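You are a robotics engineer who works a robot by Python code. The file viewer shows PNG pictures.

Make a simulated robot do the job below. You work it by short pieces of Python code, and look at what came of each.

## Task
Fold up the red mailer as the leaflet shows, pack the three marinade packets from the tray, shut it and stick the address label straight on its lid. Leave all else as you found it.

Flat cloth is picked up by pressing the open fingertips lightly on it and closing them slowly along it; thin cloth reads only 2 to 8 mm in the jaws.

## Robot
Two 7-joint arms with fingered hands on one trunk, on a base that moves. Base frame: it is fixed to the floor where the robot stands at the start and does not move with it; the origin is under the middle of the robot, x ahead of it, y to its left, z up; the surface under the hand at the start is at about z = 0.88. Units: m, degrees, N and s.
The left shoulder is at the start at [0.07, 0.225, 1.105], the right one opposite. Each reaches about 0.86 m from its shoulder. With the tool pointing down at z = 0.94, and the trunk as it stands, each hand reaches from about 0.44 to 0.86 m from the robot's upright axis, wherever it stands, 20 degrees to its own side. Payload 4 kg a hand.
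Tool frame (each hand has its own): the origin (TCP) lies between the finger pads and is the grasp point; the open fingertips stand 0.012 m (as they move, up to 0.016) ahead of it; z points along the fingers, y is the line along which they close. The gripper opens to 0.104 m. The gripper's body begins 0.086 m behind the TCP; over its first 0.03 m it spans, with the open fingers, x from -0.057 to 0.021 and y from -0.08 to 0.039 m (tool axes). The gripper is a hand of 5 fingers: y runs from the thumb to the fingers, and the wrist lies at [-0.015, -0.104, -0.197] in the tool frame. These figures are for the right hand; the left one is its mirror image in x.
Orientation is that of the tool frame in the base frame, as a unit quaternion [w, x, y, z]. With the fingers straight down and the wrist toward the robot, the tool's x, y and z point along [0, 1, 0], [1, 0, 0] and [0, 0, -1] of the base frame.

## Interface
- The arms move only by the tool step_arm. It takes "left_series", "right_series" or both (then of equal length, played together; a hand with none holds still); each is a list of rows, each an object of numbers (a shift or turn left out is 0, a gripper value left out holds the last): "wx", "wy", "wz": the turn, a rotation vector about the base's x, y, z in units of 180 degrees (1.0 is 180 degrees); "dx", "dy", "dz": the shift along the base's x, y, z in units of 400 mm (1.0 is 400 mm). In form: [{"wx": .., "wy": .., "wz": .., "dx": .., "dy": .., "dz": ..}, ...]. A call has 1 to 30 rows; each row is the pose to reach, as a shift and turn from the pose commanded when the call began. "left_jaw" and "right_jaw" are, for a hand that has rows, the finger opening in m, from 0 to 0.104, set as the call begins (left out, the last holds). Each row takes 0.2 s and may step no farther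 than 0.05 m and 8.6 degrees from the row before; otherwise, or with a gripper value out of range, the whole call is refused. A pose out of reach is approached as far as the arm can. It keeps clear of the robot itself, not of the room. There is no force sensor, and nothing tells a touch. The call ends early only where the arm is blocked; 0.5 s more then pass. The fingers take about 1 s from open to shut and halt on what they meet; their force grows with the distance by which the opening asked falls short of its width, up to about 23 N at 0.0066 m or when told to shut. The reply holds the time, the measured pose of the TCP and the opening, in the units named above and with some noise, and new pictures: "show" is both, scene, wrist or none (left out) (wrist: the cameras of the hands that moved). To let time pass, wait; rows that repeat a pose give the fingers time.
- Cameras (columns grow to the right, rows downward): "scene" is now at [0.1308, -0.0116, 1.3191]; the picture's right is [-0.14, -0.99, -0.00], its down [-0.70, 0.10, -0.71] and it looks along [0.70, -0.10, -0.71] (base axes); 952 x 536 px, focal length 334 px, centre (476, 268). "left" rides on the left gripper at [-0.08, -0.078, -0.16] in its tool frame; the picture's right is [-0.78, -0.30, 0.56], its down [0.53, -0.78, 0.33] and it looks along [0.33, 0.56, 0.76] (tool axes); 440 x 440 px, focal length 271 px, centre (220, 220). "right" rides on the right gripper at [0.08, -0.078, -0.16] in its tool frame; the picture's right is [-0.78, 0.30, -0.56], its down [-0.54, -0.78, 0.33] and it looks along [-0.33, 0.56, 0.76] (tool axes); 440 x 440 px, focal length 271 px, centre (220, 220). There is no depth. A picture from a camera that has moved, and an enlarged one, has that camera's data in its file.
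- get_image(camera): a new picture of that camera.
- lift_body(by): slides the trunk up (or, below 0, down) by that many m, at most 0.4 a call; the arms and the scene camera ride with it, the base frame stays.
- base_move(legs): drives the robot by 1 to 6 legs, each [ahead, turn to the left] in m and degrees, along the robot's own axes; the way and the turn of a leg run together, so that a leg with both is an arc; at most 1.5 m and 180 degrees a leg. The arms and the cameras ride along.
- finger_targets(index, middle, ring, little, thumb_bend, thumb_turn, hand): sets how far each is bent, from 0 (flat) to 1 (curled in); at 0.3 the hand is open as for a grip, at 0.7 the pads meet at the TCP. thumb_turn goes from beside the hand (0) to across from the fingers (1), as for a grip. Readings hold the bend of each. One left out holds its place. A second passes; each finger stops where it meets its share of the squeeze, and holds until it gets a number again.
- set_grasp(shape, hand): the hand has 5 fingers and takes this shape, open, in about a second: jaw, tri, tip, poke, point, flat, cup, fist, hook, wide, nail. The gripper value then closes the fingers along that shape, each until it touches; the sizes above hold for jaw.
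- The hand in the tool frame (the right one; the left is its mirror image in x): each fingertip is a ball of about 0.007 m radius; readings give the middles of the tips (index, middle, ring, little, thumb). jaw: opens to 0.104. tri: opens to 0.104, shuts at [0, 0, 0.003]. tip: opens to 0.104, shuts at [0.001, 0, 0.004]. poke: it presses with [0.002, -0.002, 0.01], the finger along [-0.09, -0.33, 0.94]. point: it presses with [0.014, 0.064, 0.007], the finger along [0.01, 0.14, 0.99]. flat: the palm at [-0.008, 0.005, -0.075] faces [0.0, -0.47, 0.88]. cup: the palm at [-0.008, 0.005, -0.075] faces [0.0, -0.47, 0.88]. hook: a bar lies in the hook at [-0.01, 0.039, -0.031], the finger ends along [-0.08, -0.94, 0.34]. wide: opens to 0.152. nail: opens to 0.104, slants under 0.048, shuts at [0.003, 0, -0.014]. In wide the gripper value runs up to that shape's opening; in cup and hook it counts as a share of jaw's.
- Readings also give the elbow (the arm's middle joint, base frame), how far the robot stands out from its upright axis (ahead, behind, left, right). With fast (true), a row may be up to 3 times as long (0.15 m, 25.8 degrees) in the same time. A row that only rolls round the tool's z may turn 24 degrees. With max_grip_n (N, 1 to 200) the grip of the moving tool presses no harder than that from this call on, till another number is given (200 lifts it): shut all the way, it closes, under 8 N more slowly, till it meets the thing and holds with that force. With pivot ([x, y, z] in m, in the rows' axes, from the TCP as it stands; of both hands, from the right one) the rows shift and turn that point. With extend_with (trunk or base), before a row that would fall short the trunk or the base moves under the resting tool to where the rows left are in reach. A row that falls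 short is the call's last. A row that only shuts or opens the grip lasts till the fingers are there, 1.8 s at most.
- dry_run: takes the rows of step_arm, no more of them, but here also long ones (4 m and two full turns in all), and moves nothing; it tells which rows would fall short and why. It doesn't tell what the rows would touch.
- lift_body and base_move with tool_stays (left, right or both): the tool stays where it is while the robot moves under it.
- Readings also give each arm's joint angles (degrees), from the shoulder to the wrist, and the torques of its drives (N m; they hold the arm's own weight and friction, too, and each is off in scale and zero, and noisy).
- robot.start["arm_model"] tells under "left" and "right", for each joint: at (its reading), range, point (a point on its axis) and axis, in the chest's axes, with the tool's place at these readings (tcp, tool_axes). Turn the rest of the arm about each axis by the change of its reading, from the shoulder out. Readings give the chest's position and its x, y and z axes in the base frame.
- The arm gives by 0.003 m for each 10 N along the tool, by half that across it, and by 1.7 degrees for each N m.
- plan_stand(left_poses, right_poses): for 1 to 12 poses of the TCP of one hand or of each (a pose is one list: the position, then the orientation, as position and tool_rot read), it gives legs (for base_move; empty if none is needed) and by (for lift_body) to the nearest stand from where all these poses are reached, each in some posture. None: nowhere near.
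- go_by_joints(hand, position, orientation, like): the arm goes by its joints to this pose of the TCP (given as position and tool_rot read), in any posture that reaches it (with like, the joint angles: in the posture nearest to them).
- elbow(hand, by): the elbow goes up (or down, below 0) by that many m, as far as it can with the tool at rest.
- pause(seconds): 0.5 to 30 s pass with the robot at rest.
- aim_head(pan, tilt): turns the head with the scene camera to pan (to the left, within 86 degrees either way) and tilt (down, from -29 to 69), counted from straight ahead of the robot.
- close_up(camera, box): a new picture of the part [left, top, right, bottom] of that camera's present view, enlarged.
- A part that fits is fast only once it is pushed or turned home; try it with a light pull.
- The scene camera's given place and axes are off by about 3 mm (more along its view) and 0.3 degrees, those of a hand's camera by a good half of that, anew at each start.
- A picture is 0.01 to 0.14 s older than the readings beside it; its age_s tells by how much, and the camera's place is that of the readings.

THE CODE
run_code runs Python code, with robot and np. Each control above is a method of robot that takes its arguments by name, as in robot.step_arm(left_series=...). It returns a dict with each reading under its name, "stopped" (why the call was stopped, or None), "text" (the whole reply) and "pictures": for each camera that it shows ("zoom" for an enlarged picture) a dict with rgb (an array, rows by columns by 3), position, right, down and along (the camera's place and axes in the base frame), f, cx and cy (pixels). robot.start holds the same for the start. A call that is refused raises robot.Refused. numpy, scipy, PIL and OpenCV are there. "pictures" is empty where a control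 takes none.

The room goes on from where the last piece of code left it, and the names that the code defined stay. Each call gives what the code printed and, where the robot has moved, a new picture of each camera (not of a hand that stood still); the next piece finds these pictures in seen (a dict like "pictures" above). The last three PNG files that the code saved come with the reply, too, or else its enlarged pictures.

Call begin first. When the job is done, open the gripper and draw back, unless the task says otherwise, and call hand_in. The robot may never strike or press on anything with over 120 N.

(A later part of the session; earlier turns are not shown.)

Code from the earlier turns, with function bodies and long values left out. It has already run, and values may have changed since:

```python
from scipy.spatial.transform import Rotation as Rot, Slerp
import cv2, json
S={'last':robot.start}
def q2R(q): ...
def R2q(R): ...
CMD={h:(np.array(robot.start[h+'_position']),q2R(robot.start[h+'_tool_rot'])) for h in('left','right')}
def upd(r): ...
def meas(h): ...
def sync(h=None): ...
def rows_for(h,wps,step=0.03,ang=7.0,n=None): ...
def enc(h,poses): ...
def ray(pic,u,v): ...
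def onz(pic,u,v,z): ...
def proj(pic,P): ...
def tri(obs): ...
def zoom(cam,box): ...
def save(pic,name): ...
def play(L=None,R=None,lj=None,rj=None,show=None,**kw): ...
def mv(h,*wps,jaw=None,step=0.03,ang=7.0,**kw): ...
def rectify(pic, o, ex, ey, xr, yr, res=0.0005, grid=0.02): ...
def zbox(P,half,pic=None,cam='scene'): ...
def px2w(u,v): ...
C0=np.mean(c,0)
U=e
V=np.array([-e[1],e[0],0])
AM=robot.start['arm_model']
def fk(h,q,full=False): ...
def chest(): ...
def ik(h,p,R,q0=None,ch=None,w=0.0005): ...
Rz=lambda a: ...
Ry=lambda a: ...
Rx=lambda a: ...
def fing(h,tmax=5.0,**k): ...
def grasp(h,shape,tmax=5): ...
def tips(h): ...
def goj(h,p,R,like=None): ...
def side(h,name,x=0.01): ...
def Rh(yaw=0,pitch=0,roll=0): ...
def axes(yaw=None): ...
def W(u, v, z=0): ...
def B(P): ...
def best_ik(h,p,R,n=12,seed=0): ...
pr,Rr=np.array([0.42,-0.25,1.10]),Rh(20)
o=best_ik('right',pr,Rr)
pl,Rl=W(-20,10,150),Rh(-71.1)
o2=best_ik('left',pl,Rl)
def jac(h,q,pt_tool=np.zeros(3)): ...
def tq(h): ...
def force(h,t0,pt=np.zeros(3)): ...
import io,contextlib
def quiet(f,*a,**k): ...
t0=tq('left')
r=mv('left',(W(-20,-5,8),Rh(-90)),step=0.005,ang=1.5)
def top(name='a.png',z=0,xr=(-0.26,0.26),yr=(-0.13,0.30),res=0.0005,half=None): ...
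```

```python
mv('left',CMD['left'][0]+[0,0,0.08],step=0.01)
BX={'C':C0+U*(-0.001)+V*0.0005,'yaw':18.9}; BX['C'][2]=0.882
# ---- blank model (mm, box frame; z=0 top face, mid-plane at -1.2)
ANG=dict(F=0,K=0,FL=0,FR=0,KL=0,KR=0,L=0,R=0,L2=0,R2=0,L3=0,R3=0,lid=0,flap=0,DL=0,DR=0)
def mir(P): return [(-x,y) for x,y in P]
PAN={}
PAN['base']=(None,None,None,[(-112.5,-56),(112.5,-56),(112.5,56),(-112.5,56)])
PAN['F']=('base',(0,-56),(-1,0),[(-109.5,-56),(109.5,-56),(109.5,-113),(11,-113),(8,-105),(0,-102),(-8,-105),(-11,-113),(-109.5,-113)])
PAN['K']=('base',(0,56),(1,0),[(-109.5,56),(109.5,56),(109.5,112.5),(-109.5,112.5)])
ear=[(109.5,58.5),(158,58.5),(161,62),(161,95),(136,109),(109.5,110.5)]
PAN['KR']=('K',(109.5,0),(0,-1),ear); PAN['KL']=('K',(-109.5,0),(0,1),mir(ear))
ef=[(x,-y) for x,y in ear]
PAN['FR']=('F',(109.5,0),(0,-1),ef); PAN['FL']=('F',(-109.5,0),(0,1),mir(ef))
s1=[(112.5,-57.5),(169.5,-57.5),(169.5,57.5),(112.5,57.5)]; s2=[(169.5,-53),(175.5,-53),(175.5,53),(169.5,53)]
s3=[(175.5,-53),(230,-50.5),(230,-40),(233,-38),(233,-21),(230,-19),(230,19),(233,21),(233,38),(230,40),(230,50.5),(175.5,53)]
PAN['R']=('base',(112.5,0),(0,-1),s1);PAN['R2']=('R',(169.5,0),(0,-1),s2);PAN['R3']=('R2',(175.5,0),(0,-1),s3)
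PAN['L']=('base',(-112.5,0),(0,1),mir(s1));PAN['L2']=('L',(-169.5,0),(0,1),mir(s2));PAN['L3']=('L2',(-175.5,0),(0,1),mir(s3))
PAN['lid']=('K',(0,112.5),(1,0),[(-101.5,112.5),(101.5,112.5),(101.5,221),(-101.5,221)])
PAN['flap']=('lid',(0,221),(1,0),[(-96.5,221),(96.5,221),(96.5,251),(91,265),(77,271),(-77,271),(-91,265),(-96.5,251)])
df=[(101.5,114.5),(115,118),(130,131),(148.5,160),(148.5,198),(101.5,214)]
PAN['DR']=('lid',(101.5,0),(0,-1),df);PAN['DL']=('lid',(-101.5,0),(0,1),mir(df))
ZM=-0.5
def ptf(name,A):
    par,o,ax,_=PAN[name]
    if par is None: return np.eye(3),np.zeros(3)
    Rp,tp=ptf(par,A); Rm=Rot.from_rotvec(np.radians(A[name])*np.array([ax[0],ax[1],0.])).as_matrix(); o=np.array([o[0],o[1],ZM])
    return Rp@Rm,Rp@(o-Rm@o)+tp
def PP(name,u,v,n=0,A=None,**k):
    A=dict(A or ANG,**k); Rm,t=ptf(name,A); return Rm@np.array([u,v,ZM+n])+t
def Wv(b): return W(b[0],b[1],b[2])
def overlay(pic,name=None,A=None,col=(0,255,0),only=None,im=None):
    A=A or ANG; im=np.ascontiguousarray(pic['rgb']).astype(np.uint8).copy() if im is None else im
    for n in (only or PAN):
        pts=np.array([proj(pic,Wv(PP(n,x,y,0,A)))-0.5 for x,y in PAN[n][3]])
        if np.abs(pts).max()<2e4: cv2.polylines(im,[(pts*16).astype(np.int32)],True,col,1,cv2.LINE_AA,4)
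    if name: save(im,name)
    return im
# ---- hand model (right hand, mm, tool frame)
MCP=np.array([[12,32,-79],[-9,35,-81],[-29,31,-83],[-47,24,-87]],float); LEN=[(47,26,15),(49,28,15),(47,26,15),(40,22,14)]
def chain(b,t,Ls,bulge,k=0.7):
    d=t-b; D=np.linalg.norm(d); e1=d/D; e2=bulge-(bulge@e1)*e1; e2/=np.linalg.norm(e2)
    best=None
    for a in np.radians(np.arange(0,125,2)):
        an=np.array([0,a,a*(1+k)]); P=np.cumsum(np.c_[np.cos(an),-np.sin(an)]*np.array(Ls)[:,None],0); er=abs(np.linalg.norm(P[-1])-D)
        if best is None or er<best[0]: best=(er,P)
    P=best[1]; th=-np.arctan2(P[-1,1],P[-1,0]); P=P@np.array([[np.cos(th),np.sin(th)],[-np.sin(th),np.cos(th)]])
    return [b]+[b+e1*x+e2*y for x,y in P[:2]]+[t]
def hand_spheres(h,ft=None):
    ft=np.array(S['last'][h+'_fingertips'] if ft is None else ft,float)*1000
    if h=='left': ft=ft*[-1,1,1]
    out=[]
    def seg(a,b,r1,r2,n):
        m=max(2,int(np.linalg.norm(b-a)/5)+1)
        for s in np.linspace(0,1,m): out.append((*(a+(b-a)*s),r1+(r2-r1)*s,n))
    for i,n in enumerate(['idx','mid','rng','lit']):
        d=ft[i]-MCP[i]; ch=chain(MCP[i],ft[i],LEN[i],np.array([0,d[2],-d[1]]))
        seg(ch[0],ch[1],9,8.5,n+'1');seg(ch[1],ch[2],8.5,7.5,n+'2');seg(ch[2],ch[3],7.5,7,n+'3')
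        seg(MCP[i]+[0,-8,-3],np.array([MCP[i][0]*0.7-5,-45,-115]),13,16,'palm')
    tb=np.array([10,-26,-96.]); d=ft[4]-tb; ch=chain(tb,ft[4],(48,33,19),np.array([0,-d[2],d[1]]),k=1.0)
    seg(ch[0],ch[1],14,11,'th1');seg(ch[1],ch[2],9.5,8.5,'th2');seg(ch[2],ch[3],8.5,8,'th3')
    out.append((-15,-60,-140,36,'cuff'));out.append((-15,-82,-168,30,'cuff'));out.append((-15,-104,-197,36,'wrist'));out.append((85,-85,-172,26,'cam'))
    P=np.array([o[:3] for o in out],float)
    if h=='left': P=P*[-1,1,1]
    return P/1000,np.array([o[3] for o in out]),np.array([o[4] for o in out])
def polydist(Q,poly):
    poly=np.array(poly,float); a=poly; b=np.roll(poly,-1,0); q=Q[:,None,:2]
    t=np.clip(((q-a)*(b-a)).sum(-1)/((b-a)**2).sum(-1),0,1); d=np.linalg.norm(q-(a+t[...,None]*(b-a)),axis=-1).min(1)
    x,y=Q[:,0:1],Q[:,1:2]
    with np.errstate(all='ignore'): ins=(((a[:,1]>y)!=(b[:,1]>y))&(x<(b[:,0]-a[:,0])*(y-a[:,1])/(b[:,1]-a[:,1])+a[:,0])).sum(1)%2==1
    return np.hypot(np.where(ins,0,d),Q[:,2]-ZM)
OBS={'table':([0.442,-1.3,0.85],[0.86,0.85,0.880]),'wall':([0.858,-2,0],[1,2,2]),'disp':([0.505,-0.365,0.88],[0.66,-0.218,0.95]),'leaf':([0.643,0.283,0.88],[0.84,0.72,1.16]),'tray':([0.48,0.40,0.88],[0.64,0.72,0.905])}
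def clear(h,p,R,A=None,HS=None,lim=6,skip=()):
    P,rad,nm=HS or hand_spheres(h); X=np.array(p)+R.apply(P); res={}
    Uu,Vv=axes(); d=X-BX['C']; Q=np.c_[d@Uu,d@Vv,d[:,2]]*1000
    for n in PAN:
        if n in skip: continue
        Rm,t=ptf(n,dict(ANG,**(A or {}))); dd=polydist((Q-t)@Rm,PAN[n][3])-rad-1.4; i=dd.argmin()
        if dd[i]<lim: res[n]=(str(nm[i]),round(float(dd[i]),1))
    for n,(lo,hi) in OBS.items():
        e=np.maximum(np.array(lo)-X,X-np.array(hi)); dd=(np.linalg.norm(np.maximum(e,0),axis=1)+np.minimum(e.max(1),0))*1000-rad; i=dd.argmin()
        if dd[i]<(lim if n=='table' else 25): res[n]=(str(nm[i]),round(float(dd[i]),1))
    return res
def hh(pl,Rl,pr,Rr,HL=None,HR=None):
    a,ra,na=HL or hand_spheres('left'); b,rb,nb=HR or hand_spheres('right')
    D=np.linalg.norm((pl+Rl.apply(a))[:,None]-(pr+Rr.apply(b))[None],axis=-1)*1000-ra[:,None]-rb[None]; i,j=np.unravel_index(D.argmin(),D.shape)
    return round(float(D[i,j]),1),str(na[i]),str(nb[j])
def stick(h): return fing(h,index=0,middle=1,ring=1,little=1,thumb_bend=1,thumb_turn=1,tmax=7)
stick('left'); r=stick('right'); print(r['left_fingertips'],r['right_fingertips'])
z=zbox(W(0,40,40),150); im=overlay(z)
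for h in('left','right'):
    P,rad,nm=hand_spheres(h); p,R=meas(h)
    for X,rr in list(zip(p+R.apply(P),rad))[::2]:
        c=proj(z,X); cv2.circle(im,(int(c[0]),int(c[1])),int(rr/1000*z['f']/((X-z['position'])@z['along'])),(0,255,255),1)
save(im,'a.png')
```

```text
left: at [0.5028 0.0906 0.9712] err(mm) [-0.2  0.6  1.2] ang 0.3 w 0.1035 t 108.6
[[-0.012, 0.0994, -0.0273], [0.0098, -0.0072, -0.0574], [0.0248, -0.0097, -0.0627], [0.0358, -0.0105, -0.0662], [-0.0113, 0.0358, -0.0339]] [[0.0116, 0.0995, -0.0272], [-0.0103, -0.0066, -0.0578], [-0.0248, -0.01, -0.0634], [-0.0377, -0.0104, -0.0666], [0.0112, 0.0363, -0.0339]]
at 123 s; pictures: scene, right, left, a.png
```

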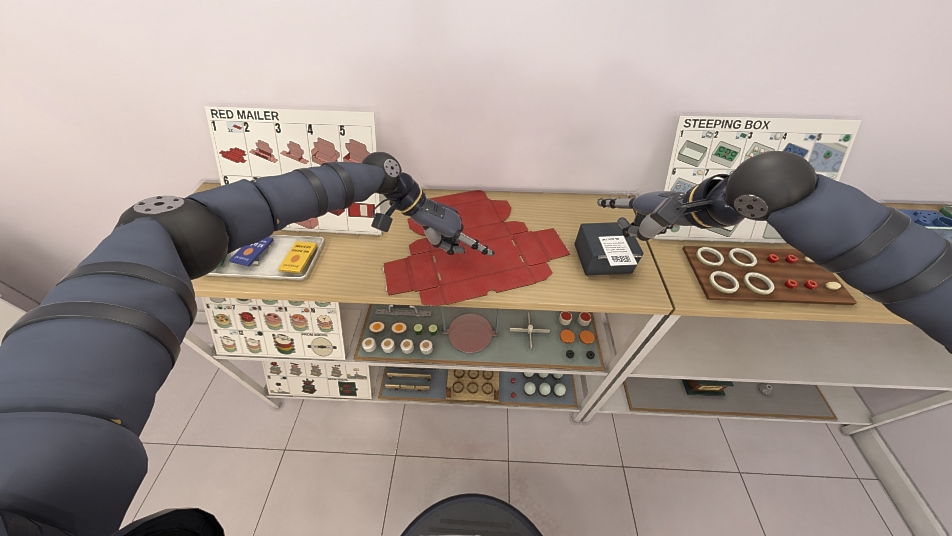

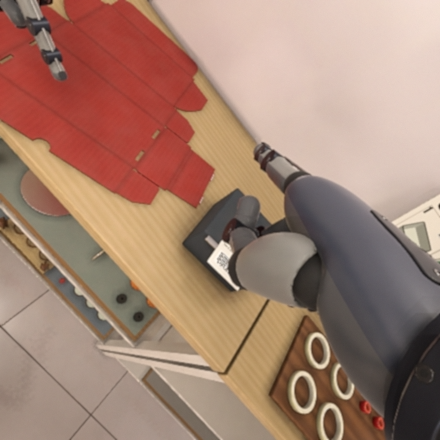

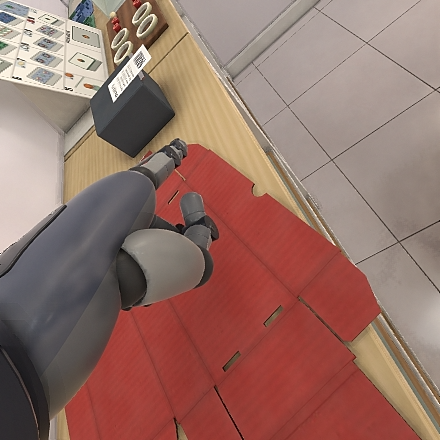

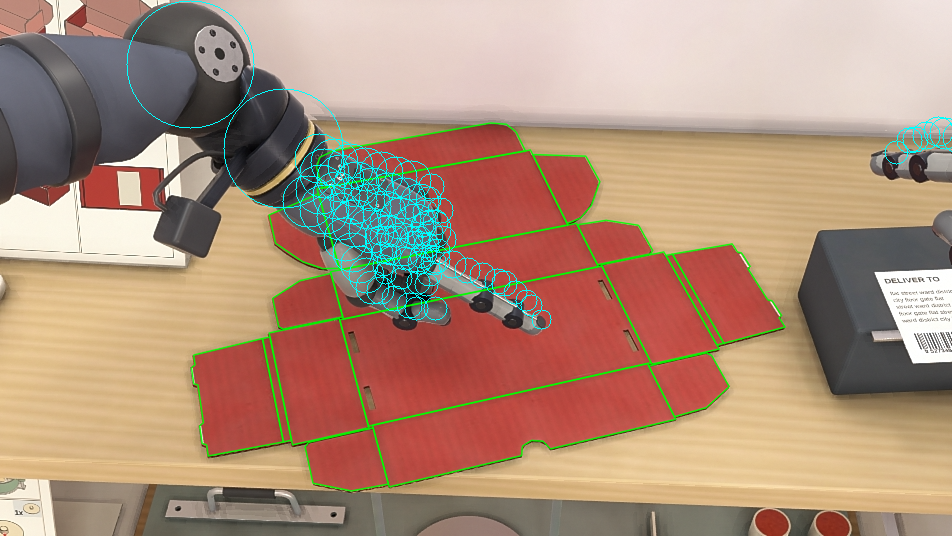

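```python
LEN[0]=(46,25,14.2)
def tipT(h,i=0): return np.array(S['last'][h+'_fingertips'][i])
def at(h,P,R,i=0,off=None): return (np.array(P)-R.apply(tipT(h,i) if off is None else off),R)
def chk(h,pose,A=None,q0=None,lim=6,**k):
    q,e1,e2=ik(h,*pose,q0=q0); rg=np.array(AM[h]['range'])
    print(h,'ik',round(e1*1000,1),round(e2,1),q.round(),'marg',np.minimum(q-rg[:,0],rg[:,1]-q).min().round(),clear(h,*pose,A,lim=lim,**k)); return q
for yaw,pit in[(20,15),(30,20),(10,12)]:
    chk('right',at('right',W(170,67,6),Rh(yaw,pit)))
for yaw,pit in[(-20,15),(-40,20)]:
    chk('left',at('left',W(-195,62,6),Rh(yaw,pit)))
```

```text
right ik 0.0 0.0 [ 67.   7. -66.  24.  65. -55.  -6.] marg 22.0 {'KR': ('idx3', 2.7), 'R': ('idx3', 3.1), 'table': ('idx3', 1.0), 'disp': ('lit3', 19.3)}
right ik 3.9 4.5 [ 71.   0. -50.   7.  56. -56. -28.] marg 5.0 {'KR': ('idx3', 2.7), 'R': ('idx3', 3.1), 'table': ('idx3', 1.0), 'disp': ('lit2', 10.5)}
right ik 0.0 0.0 [ 64.  12. -70.  38.  56. -54.  17.] marg 35.0 {'KR': ('idx3', 2.7), 'R': ('idx3', 3.1), 'table': ('idx3', 1.0)}
left ik 2.1 5.8 [  96.   34. -146.   72.  -50.   23.  171.] marg 1.0 {'L3': ('idx3', 3.4), 'table': ('idx3', 1.0)}
left ik 0.0 0.0 [  83.   39. -115.   61.  -73.   46.  157.] marg 15.0 {'L3': ('idx3', 3.4), 'table': ('idx3', 1.0)}
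at 123 s; pictures: none, as the robot has not moved
```

```python
mv('left',np.array([0.45,0.2,1.08]))
Rl=Rh(-15,15); Rr=Rh(10,13)
p,_=at('left',W(-195,64,170),Rl)
q,e1,e2=ik('left',p,Rl,[55,30,-50,90,60,-60,0]); print(q,e1,e2)
goj('left',p,Rl,q)
def both(L,R,step=0.03,ang=7.0,**kw):
    L=L if isinstance(L,list) else [L]; R=R if isinstance(R,list) else [R]
    L=[w if isinstance(w,tuple) else (w,None) for w in L]; R=[w if isinstance(w,tuple) else (w,None) for w in R]
    n=[]; 
    def cnt(h,wps):
        pp,Rp=CMD[h]; o=[]
        for p,R in wps:
            R=Rp if R is None else R
            o.append(max(1,int(np.ceil(max(np.linalg.norm(np.array(p)-pp)/step,np.degrees((R*Rp.inv()).magnitude())/ang)-1e-9)))); pp,Rp=np.array(p),R
        return o
    n=[max(a,b) for a,b in zip(cnt('left',L),cnt('right',R))]
    return play(L=rows_for('left',L,n=n),R=rows_for('right',R,n=n),**kw)
both([at('left',W(-195,64,60),Rl),at('left',W(-195,64,15),Rl)],[at('right',W(173,70,110),Rr),at('right',W(173,70,15),Rr)],step=0.02)
def touch(h,d=(0,0,-1),F=1.5,step=0.001,nmax=15,i=0,verbose=True):
    d=np.array(d,float); d/=np.linalg.norm(d)
    quiet(mv,h,CMD[h][0]+d*step); t0=tq(h); e0=(meas(h)[0]-CMD[h][0])@d
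    for k in range(nmax):
        r=quiet(mv,h,CMD[h][0]+d*step); f=force(h,t0,tipT(h,i))
        if verbose: print(h,k,'tip',B(tips(h)[i]),'lag',round(-((meas(h)[0]-CMD[h][0])@d)*1000,1),'F',f.round(1))
        if -f@d>F or r['stopped']: return True
    return False
touch('left',nmax=13); touch('right',nmax=13)
```

```text
left: at [0.4486 0.2015 1.0811] err(mm) [-1.4  1.5  1.1] ang 0.3 w 0.048 t 124.4
[ 58.7936  45.4327 -49.4361  90.0474  60.8222 -85.1693  18.1223] 1.5253074032071877e-07 0.00023938461126761995
left [0.4744 0.2699 1.0525] [58.6, 45.4, -49.4, 90.1, 60.6, -85.1, 18.1] [0.1708, 0.4495, 1.1933]
left: at [0.474  0.2686 0.8951] err(mm) [-1.1 -1.2 -1.3] ang 0.1 w 0.048 t 132.7
right: at [ 0.5986 -0.1442  0.8949] err(mm) [ 1.7 -0.2  2. ] ang 0.4 w 0.0478 t 132.7
left 0 tip [-193.2   63.9   10.6] lag -2.3 F [ 0.1 -0.1  0. ]
left 1 tip [-193.1   63.7   10.7] lag -1.3 F [ 1.1 -0.6 -1.2]
left 2 tip [-193.7   64.9   10.2] lag -0.7 F [-0.1 -0.3 -0.1]
left 3 tip [-193.7   64.9    9.4] lag -0.5 F [ 0.6 -0.7 -0.9]
left 4 tip [-194.8   65.5    6.7] lag -2.3 F [-0.1 -0.2 -0. ]
left 5 tip [-194.1   64.     6.3] lag -1.6 F [ 1.  -0.6 -1.3]
left 6 tip [-194.5   64.4    5.1] lag -1.9 F [ 1.3 -0.5 -1.3]
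left 7 tip [-194.5   64.6    5.3] lag -0.7 F [ 0.3 -0.1 -0.4]
left 8 tip [-194.4   63.4    4.2] lag -1.6 F [ 1.  -0.7 -1. ]
left 9 tip [-194.5   64.6    3.7] lag -0.8 F [ 0.8 -0.7 -0. ]
left 10 tip [-193.8   66.2    4.3] lag -0.2 F [ 0.8 -0.5 -0.5]
left 11 tip [-195.4   63.7    3.8] lag 1.5 F [ 2.2 -0.9  2.2]
right 0 tip [172.2  70.1  14.1] lag 0.8 F [-0.3 -0.   0.3]
right 1 tip [172.2  70.4  13.7] lag 1.4 F [-0.9 -0.3  0.7]
right 2 tip [173.4  69.7  13.2] lag 1.9 F [-0.1 -0.1 -0.2]
right 3 tip [173.9  70.7  12.1] lag 1.8 F [ 0.5  0.1 -0.5]
right 4 tip [173.4  71.1  10.5] lag 1.2 F [-0.3 -0.1  0.3]
right 5 tip [174.4  69.9   9.6] lag 1.3 F [-0.4  0.2  0.2]
right 6 tip [172.3  70.7   9.1] lag 1.8 F [-0.3 -0.1  0.2]
right 7 tip [173.2  70.5   7.2] lag 0.9 F [-1.1 -0.1  1.1]
right 8 tip [173.2  70.7   6.9] lag 1.6 F [ 0.7  0.4 -1. ]
right 9 tip [173.1  70.4   5.7] lag 1.4 F [-0.8 -0.3  0.7]
right 10 tip [173.1  69.5   6.1] lag 2.8 F [-0.5 -0.1  0.5]
right 11 tip [174.7  69.5   4.9] lag 1.4 F [0.1 0.  0.1]
right 12 tip [172.9  69.3   5.6] lag 3.4 F [-0.1 -0.   0.5]
at 149 s; pictures: scene, right, left
```

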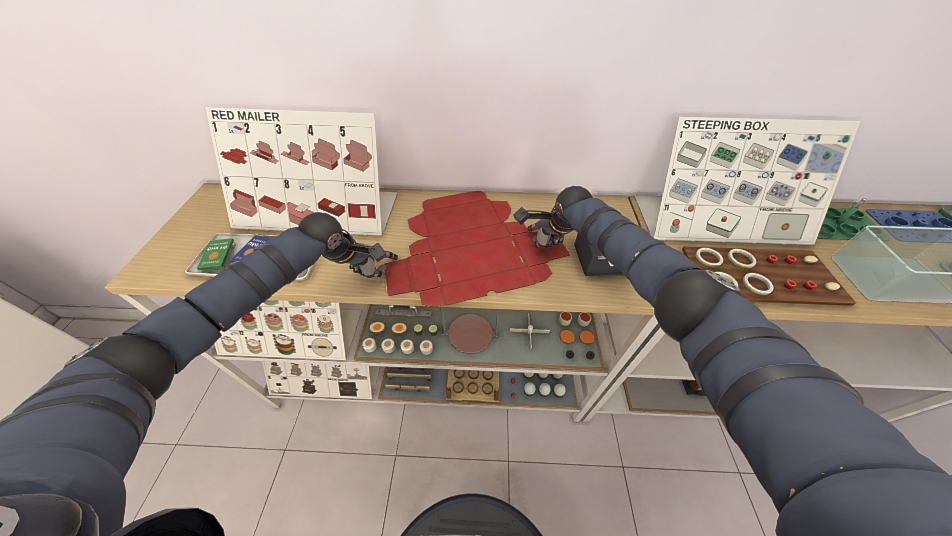

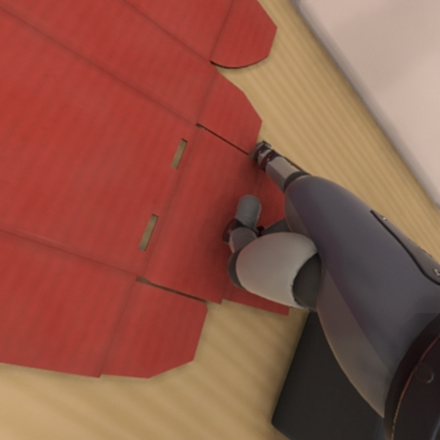

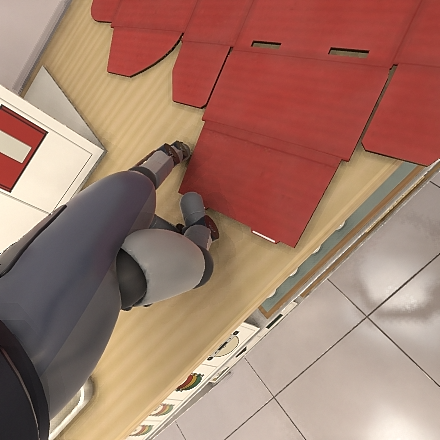

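```python
zl=B(CMD['left'][0]+CMD['left'][1].apply(tipT('left')))[2]+1.5; zr=B(CMD['right'][0]+CMD['right'][1].apply(tipT('right')))[2]+0.3; print(zl,zr)
both(at('left',W(-195,58,zl),Rl),at('right',W(166.5,63,zr),Rr),step=0.002)
C_a,y_a=BX['C'].copy(),BX['yaw']; C_b,y_b=np.array([0.512,0.07,0.882]),0.0
def dragto(s0,s1):
    L=[];R=[]
    for s in np.linspace(s0,s1,5)[1:]:
        BX['C']=C_a+(C_b-C_a)*s; BX['yaw']=y_a+(y_b-y_a)*s
        L.append(at('left',W(-195,58,zl),Rl)); R.append(at('right',W(166.5,63,zr),Rr))
    both(L,R,step=0.004); print(B(tips('left')[0]),B(tips('right')[0]))
dragto(0,0.33)
def look(name='a.png',P=None,half=150,**k):
    z=zbox(W(0,40,20) if P is None else P,half); overlay(z,name,**k); return z
look();
```

```text
1.9 2.0
left: at [0.4732 0.2651 0.885 ] err(mm) [ 1.5 -1.8  0.1] ang 1.0 w 0.0446 t 150.6
right: at [ 0.5884 -0.14    0.8805] err(mm) [-0.4  0.8  1.3] ang 0.6 w 0.0488 t 150.6
left: at [0.4784 0.2808 0.886 ] err(mm) [1.5 0.2 0.3] ang 0.7 w 0.0453 t 153.5
right: at [ 0.551  -0.1387  0.8794] err(mm) [-0.5  0.1  0.8] ang 0.9 w 0.0478 t 153.5
[-194.    59.9    3.2] [166.6  61.9   3.8]
at 154 s; pictures: scene, right, left, a.png
```

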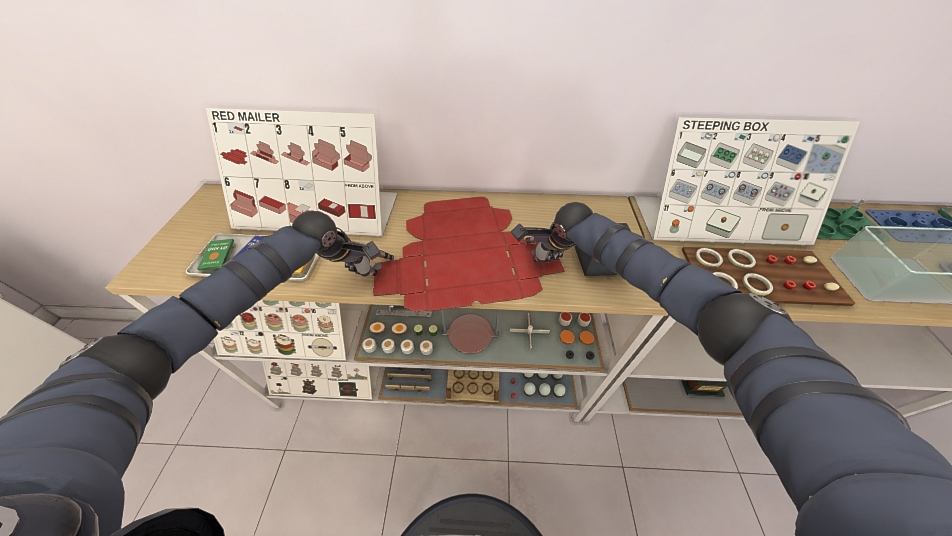

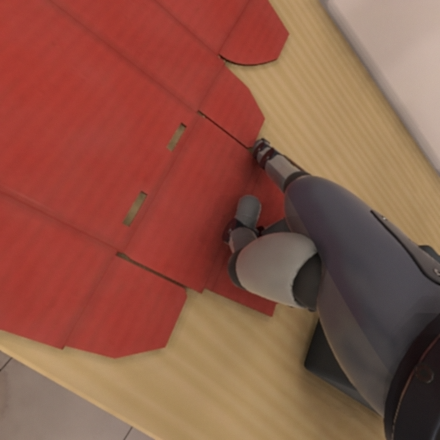

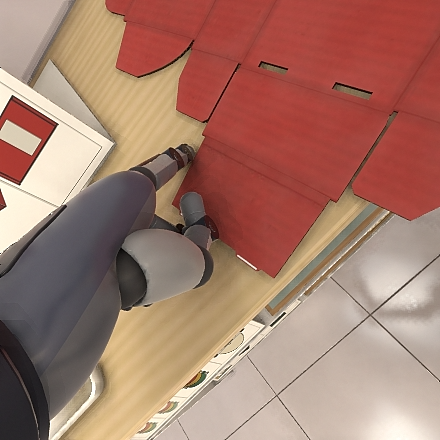

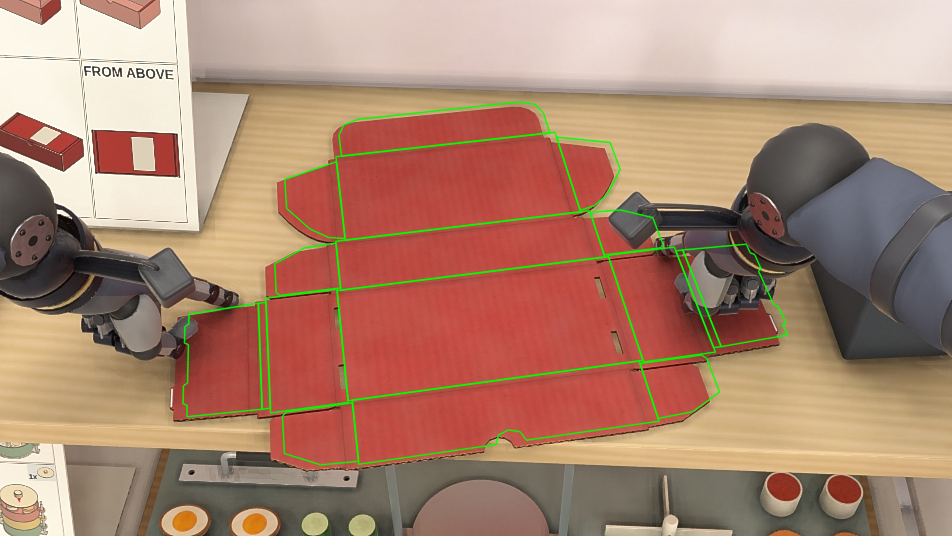

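```python
dragto(0.33,1.0)
both(CMD['left'][0]+[0.002,0,0.06],CMD['right'][0]+[0.002,0,0.06],step=0.01)
top();
```

```text
left: at [0.4809 0.3019 0.8858] err(mm) [ 1.9 -1.  -0.1] ang 0.5 w 0.0452 t 158.2
right: at [ 0.4764 -0.1256  0.8821] err(mm) [0.7 2.3 3.6] ang 0.9 w 0.0454 t 158.2
[-193.8   61.2    2.7] [163.8  58.9   3.2]
left: at [0.4801 0.3025 0.944 ] err(mm) [-0.9 -0.4 -1.9] ang 0.1 w 0.0475 t 160.1
right: at [ 0.4791 -0.1271  0.941 ] err(mm) [1.4 0.8 2.5] ang 0.3 w 0.0454 t 160.1
at 160 s; pictures: scene, right, left, a.png
```

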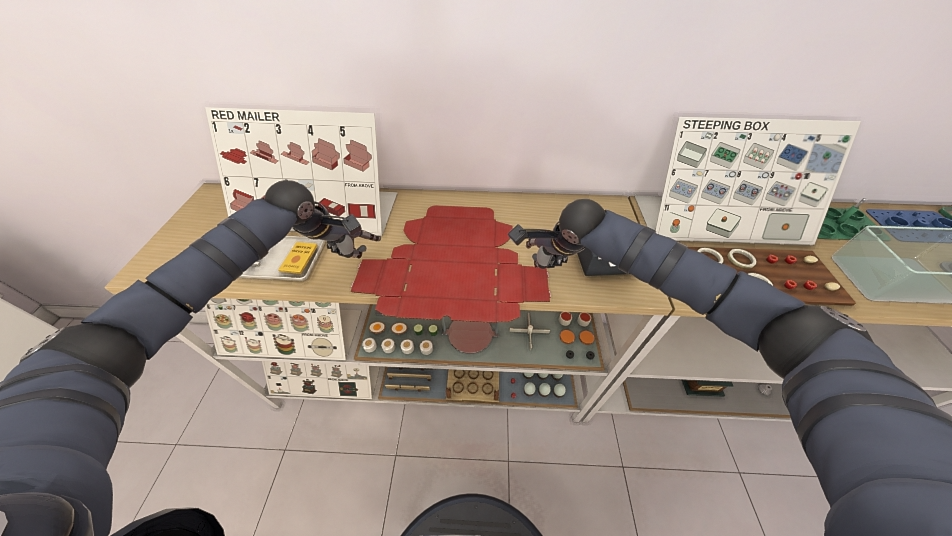

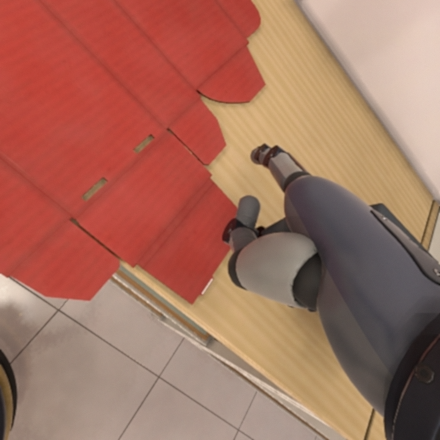

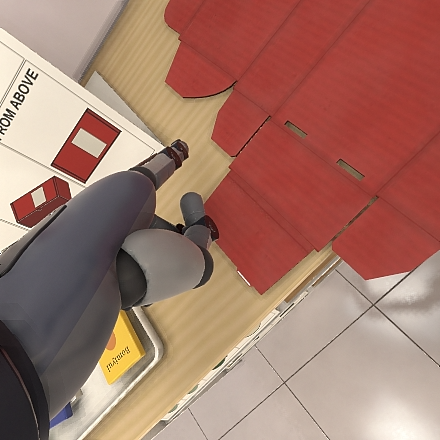

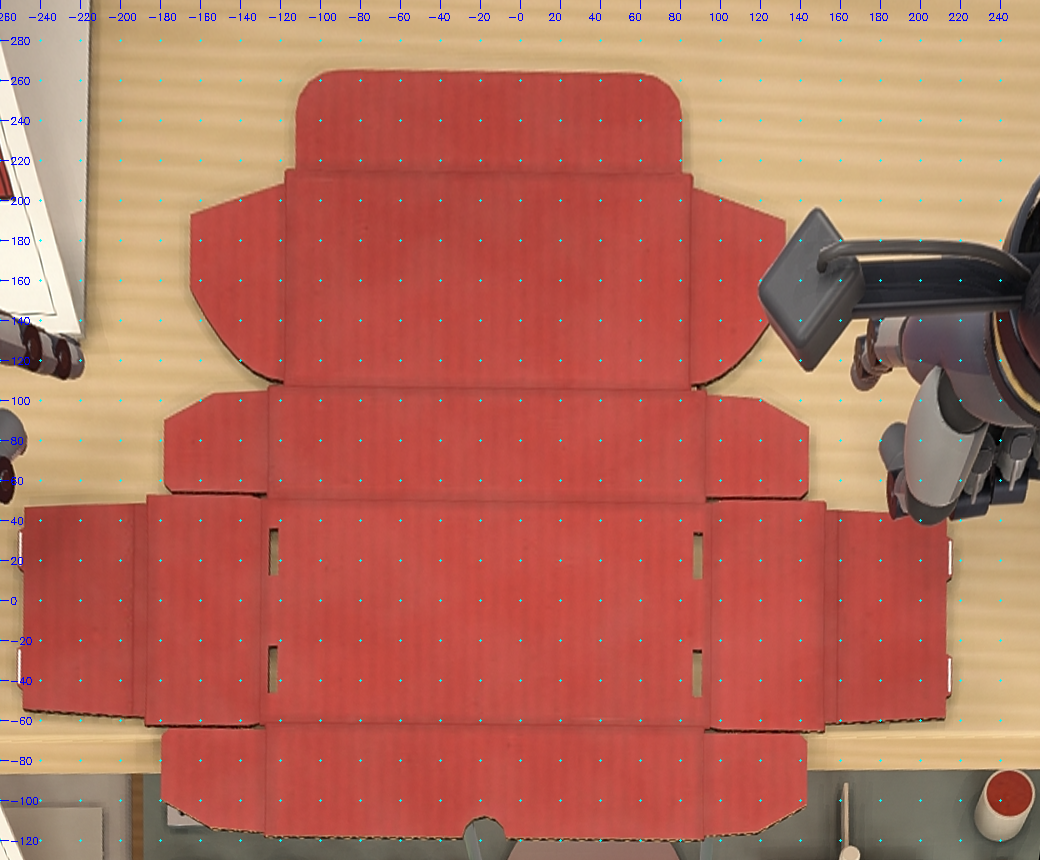

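```python
BX['C']=W(-17.4,-5.8,0); BX['yaw']=-0.5; print(BX)
Rpin=Rh(-70,25); pin=at('left',W(25,0,7),Rpin)
chk('left',pin,dict(F=130),lim=15)
Rr=Rh(15,-20)
for th in [-15,0,30,60,90,130]:
    ps=at('right',Wv(PP('F',30,-100,-9.5,F=th)),Rr); chk('right',ps,dict(F=max(th,0))); print(hh(*pin,*ps))
```

```text
{'C': array([0.5062, 0.0874, 0.882 ]), 'yaw': -0.5}
left ik 0.0 0.0 [ 57.  22. -61.  63.  64. -79. -37.] marg 36.0 {'base': ('idx3', -0.9), 'F': ('th3', -9.0), 'table': ('idx3', 2.0)}
right ik 0.0 0.0 [ 30.  21. -88.  96. -27. -63.  87.] marg 44.0 {'F': ('idx2', -3.2)}
(86.2, 'idx3', 'idx3')
right ik 0.0 0.0 [ 31.  22. -87.  98. -26. -65.  85.] marg 45.0 {'F': ('idx2', -8.6)}
(87.6, 'idx3', 'idx3')
right ik 0.0 0.0 [ 32.  22. -87. 103. -24. -67.  83.] marg 41.0 {'F': ('idx2', -2.8)}
(84.0, 'idx2', 'idx3')
right ik 0.0 0.0 [ 33.  23. -85. 104. -21. -68.  80.] marg 40.0 {'F': ('idx3', 1.1)}
(69.1, 'idx1', 'idx3')
right ik 0.0 0.0 [ 35.  22. -83. 103. -18. -67.  78.] marg 41.0 {'F': ('idx3', 1.1)}
(47.9, 'idx1', 'idx3')
right ik 0.0 0.0 [ 37.  21. -81.  98. -15. -62.  76.] marg 44.0 {'F': ('idx3', 1.1)}
(19.3, 'idx2', 'idx3')
at 160 s; pictures: none, as the robot has not moved
```

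```python
Rpin=Rh(-90,25); pin=at('left',W(25,6,7),Rpin)
chk('left',pin,dict(F=130),lim=15)
both([at('left',W(25,6,80),Rpin),at('left',W(25,6,14),Rpin)],[at('right',W(120,-150,70),Rr),at('right',W(30,-150,-35),Rr)],step=0.025)
touch('left',F=7,nmax=16,verbose=False); print(B(tips('left')[0]),B(CMD['left'][0]+CMD['left'][1].apply(tipT('left'))))
mv('right',at('right',W(30,-100,-30),Rr),step=0.01)
look();
```

```text
left ik 0.0 0.0 [ 62.  13. -59.  43.  66. -81. -68.] marg 34.0 {'base': ('idx3', -0.9), 'table': ('idx3', 2.0)}
left: at [0.5239 0.1624 0.9117] err(mm) [-0.1 -0.1 -1. ] ang 0.3 w 0.0474 t 164.0
right: at [0.2811 0.026  0.7918] err(mm) [ 0.  -0.1  0.7] ang 0.4 w 0.0454 t 164.0
[24.   7.5  5.3] [22.6  5.5 -0.2]
right: at [0.3312 0.0266 0.7984] err(mm) [0.1 0.9 2.3] ang 0.4 w 0.0454 t 172.1
at 172 s; pictures: scene, right, left, a.png
```

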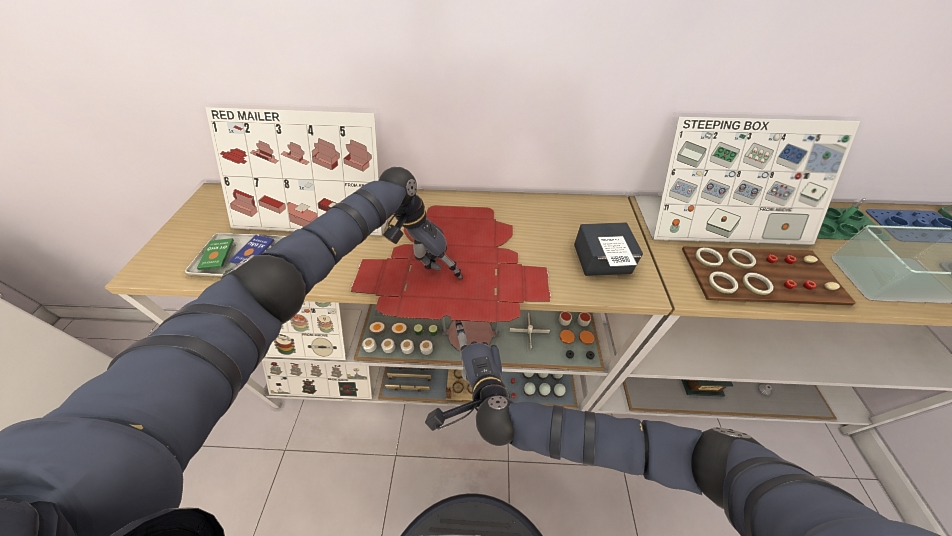

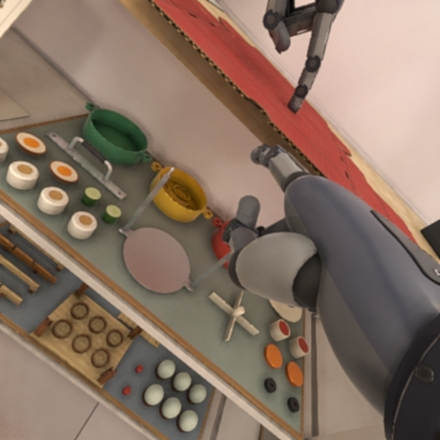

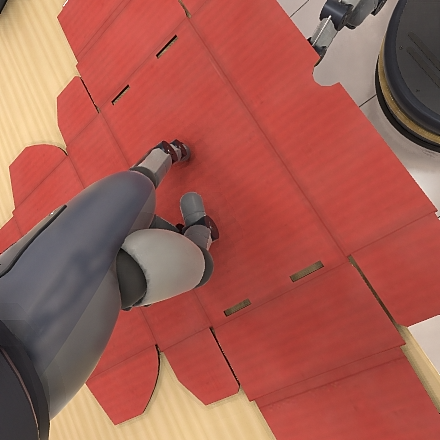

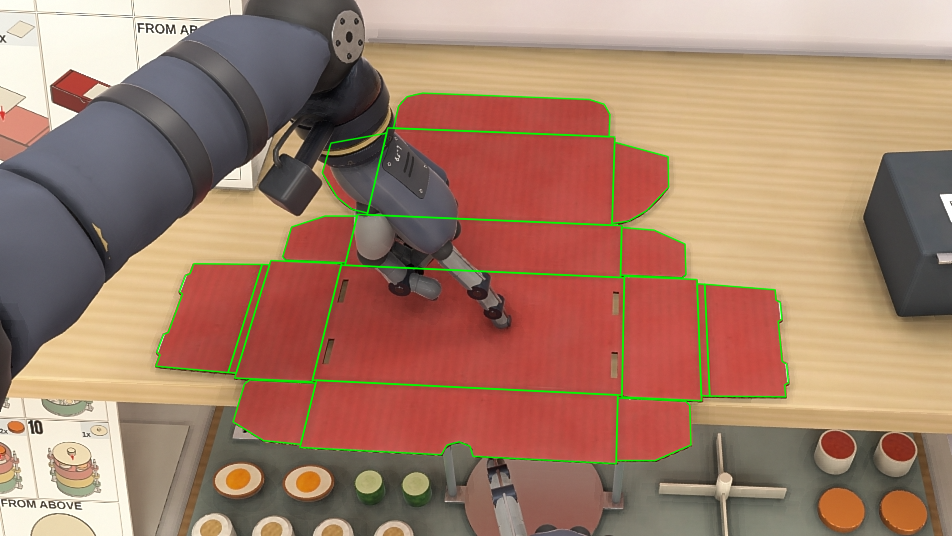

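```python
print(S['last']['left_fingertips'][0])
TIP={'right':np.array([0.0116,0.0995,-0.0272]),'left':np.array([-0.012,0.0994,-0.0273])}
def st(h,b,R): return at(h,Wv(b),R,off=TIP[h])
quiet(mv,'right',st('right',(30,-100,-24),Rr)); t0=tq('right')
for th in [-10,0,10,20,35,50]:
    quiet(mv,'right',st('right',PP('F',30,-100,-9.5,F=th),Rr),step=0.004)
    print(th,B(tips('right')[0]),force('right',t0,TIP['right']).round(1),tipT('right'),B(tips('left')[0]))
ANG['F']=50
look();
```

```text
[-0.0118, 0.0961, -0.025]
-10 [  31.2 -102.4  -19.2] [ 1.4  0.7 -0.6] [ 0.0121  0.095  -0.0249] [24.8  8.8  6.9]
0 [  31.3 -103.9  -16.4] [ 0.9  0.7 -0.3] [ 0.0122  0.0937 -0.0222] [25.7  7.7  5.6]
10 [  28.8 -103.5   -5.1] [-0.7 -0.6 -1.7] [ 0.0126  0.0968 -0.0255] [25.3  7.9  5.6]
20 [  33.4 -104.6   -4. ] [ 1.1  0.9 -2.5] [ 0.0098  0.0915 -0.0188] [27.3  8.   5.7]
35 [  28.5 -100.6   13. ] [-3.   0.7 -2.7] [ 0.0116  0.0965 -0.0247] [26.2 10.6  9.5]
50 [ 30.6 -97.4  18.8] [-2.1 -0.8 -3.9] [ 0.0147  0.0921 -0.0212] [27.1 11.  10.1]
at 179 s; pictures: scene, right, left, a.png
```

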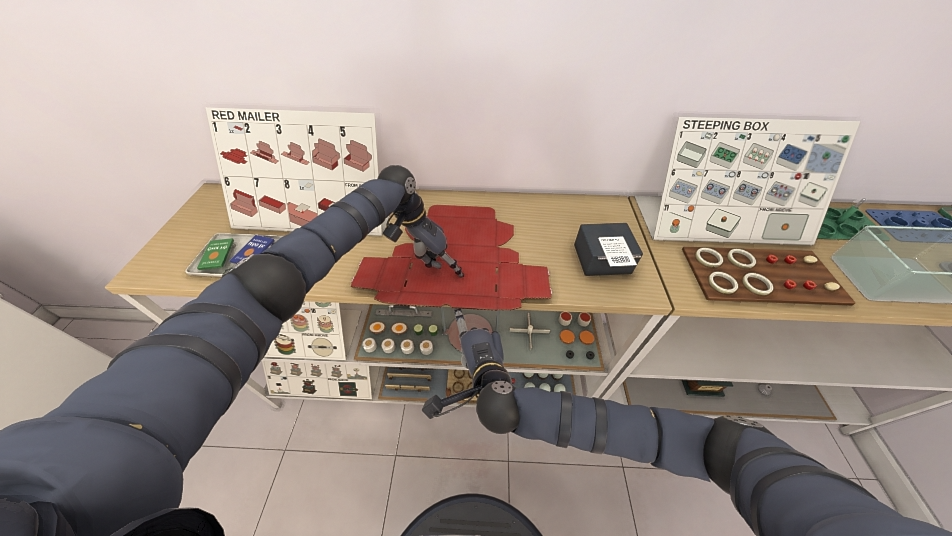

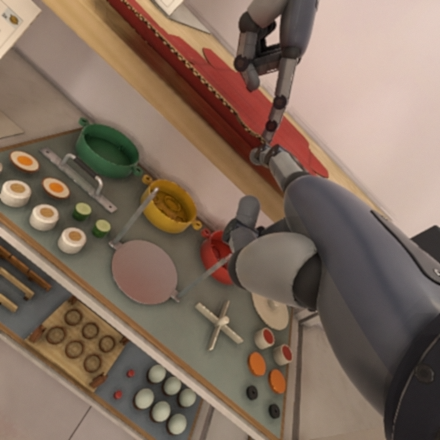

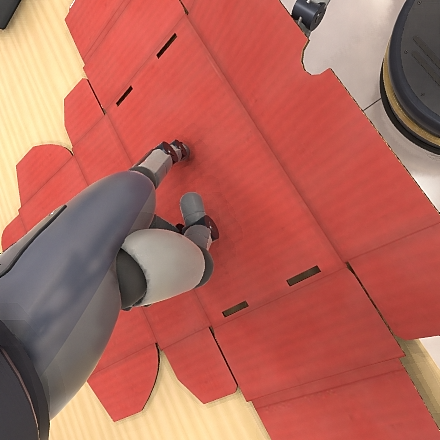

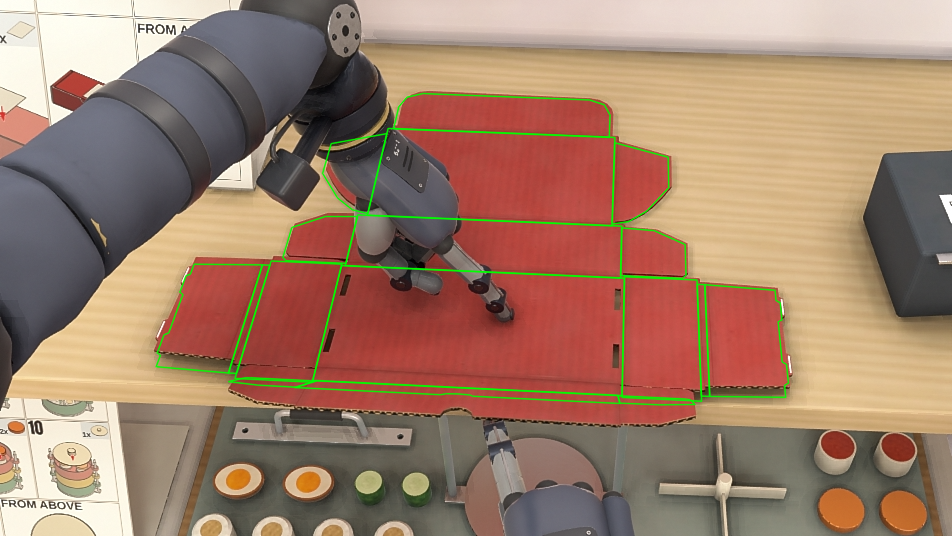

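```python
for k in range(3):
    quiet(mv,'left',CMD['left'][0]+[0,0,-0.002]); print(B(tips('left')[0]),tipT('left'),B(meas('left')[0])-B(CMD['left'][0]))
for th in [65,80,95]:
    quiet(mv,'right',st('right',PP('F',30,-100,-9.5,F=th),Rr),step=0.004)
    print(th,B(tips('right')[0]),force('right',t0,TIP['right']).round(1),tipT('right'),B(tips('left')[0]))
ANG['F']=90
look();
```

```text
[27.6 10.2  7.7] [-0.0117  0.0976 -0.0267] [2.3 2.9 4.5]
[29.2 10.2  8. ] [-0.011   0.098  -0.0286] [2.8 2.4 5.2]
[29.4 10.6  7.2] [-0.0131  0.0979 -0.0278] [3.2 4.1 6.3]
65 [ 32.  -86.1  30.3] [-3.8 -0.8 -3.9] [ 0.0078  0.0952 -0.0232] [31.  11.8  6.6]
80 [ 31.  -79.3  34.5] [-6.8  0.4 -3.2] [ 0.0082  0.0937 -0.0219] [31.2 12.   5.1]
95 [ 28.4 -70.9  36.1] [-9.4 -1.2 -0.4] [ 0.0118  0.0919 -0.0192] [27.9 11.   5.8]
at 185 s; pictures: scene, right, left, a.png
```

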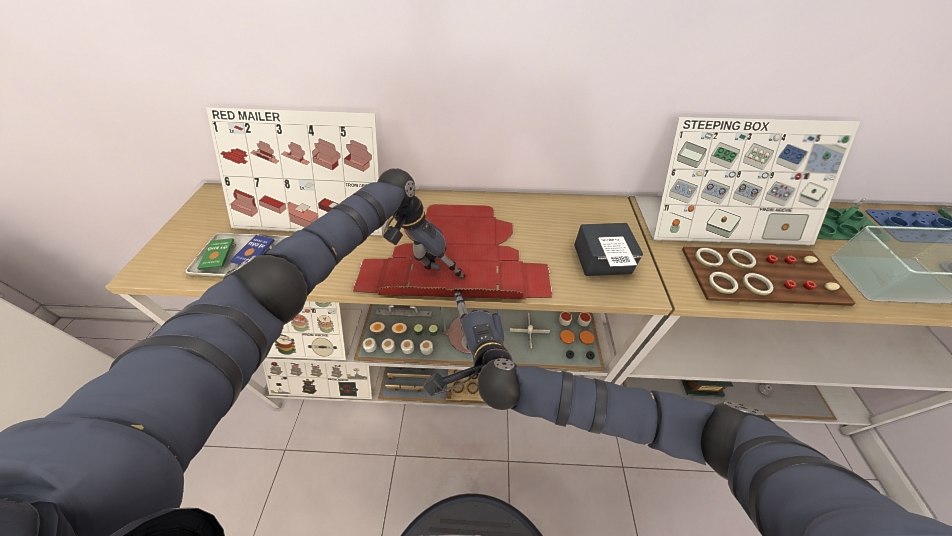

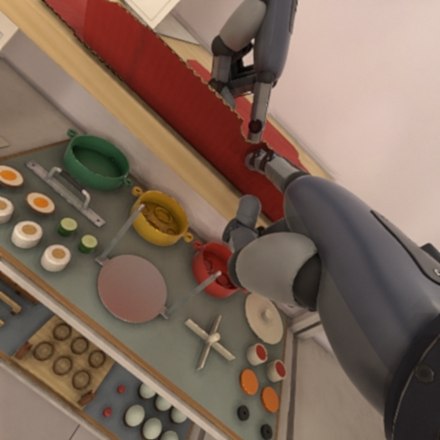

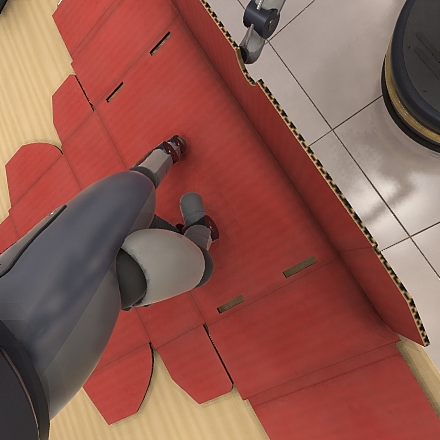

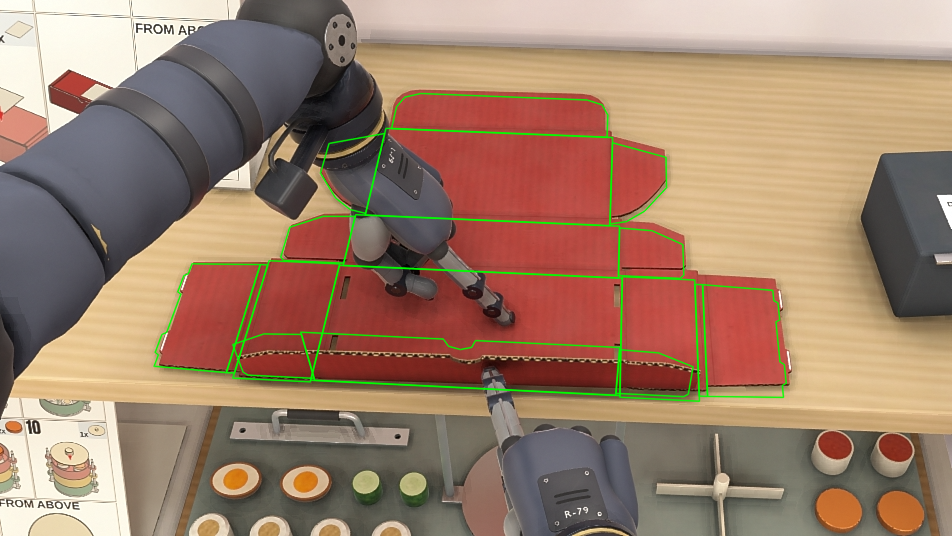

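```python
def cam(c): return robot.get_image(camera=c)['pictures'][c]
zs1=zbox(W(0,0,20),110); zl1=cam('left'); t1=tq('right')
quiet(mv,'right',CMD['right'][0]+[-0.012,0,0],step=0.004); print(force('right',t1,TIP['right']))
quiet(mv,'right',CMD['right'][0]+[-0.04,0,0],step=0.01); print(force('right',t1,TIP['right']))
zs2=zbox(W(0,0,20),110); zl2=cam('left')
save(zs1,'a.png');save(zs2,'b.png')
```

```text
[ 6.4533  1.1019 -0.0038]
[10.1584  1.5878  0.0159]
at 188 s; pictures: scene, right, left, a.png, b.png
```

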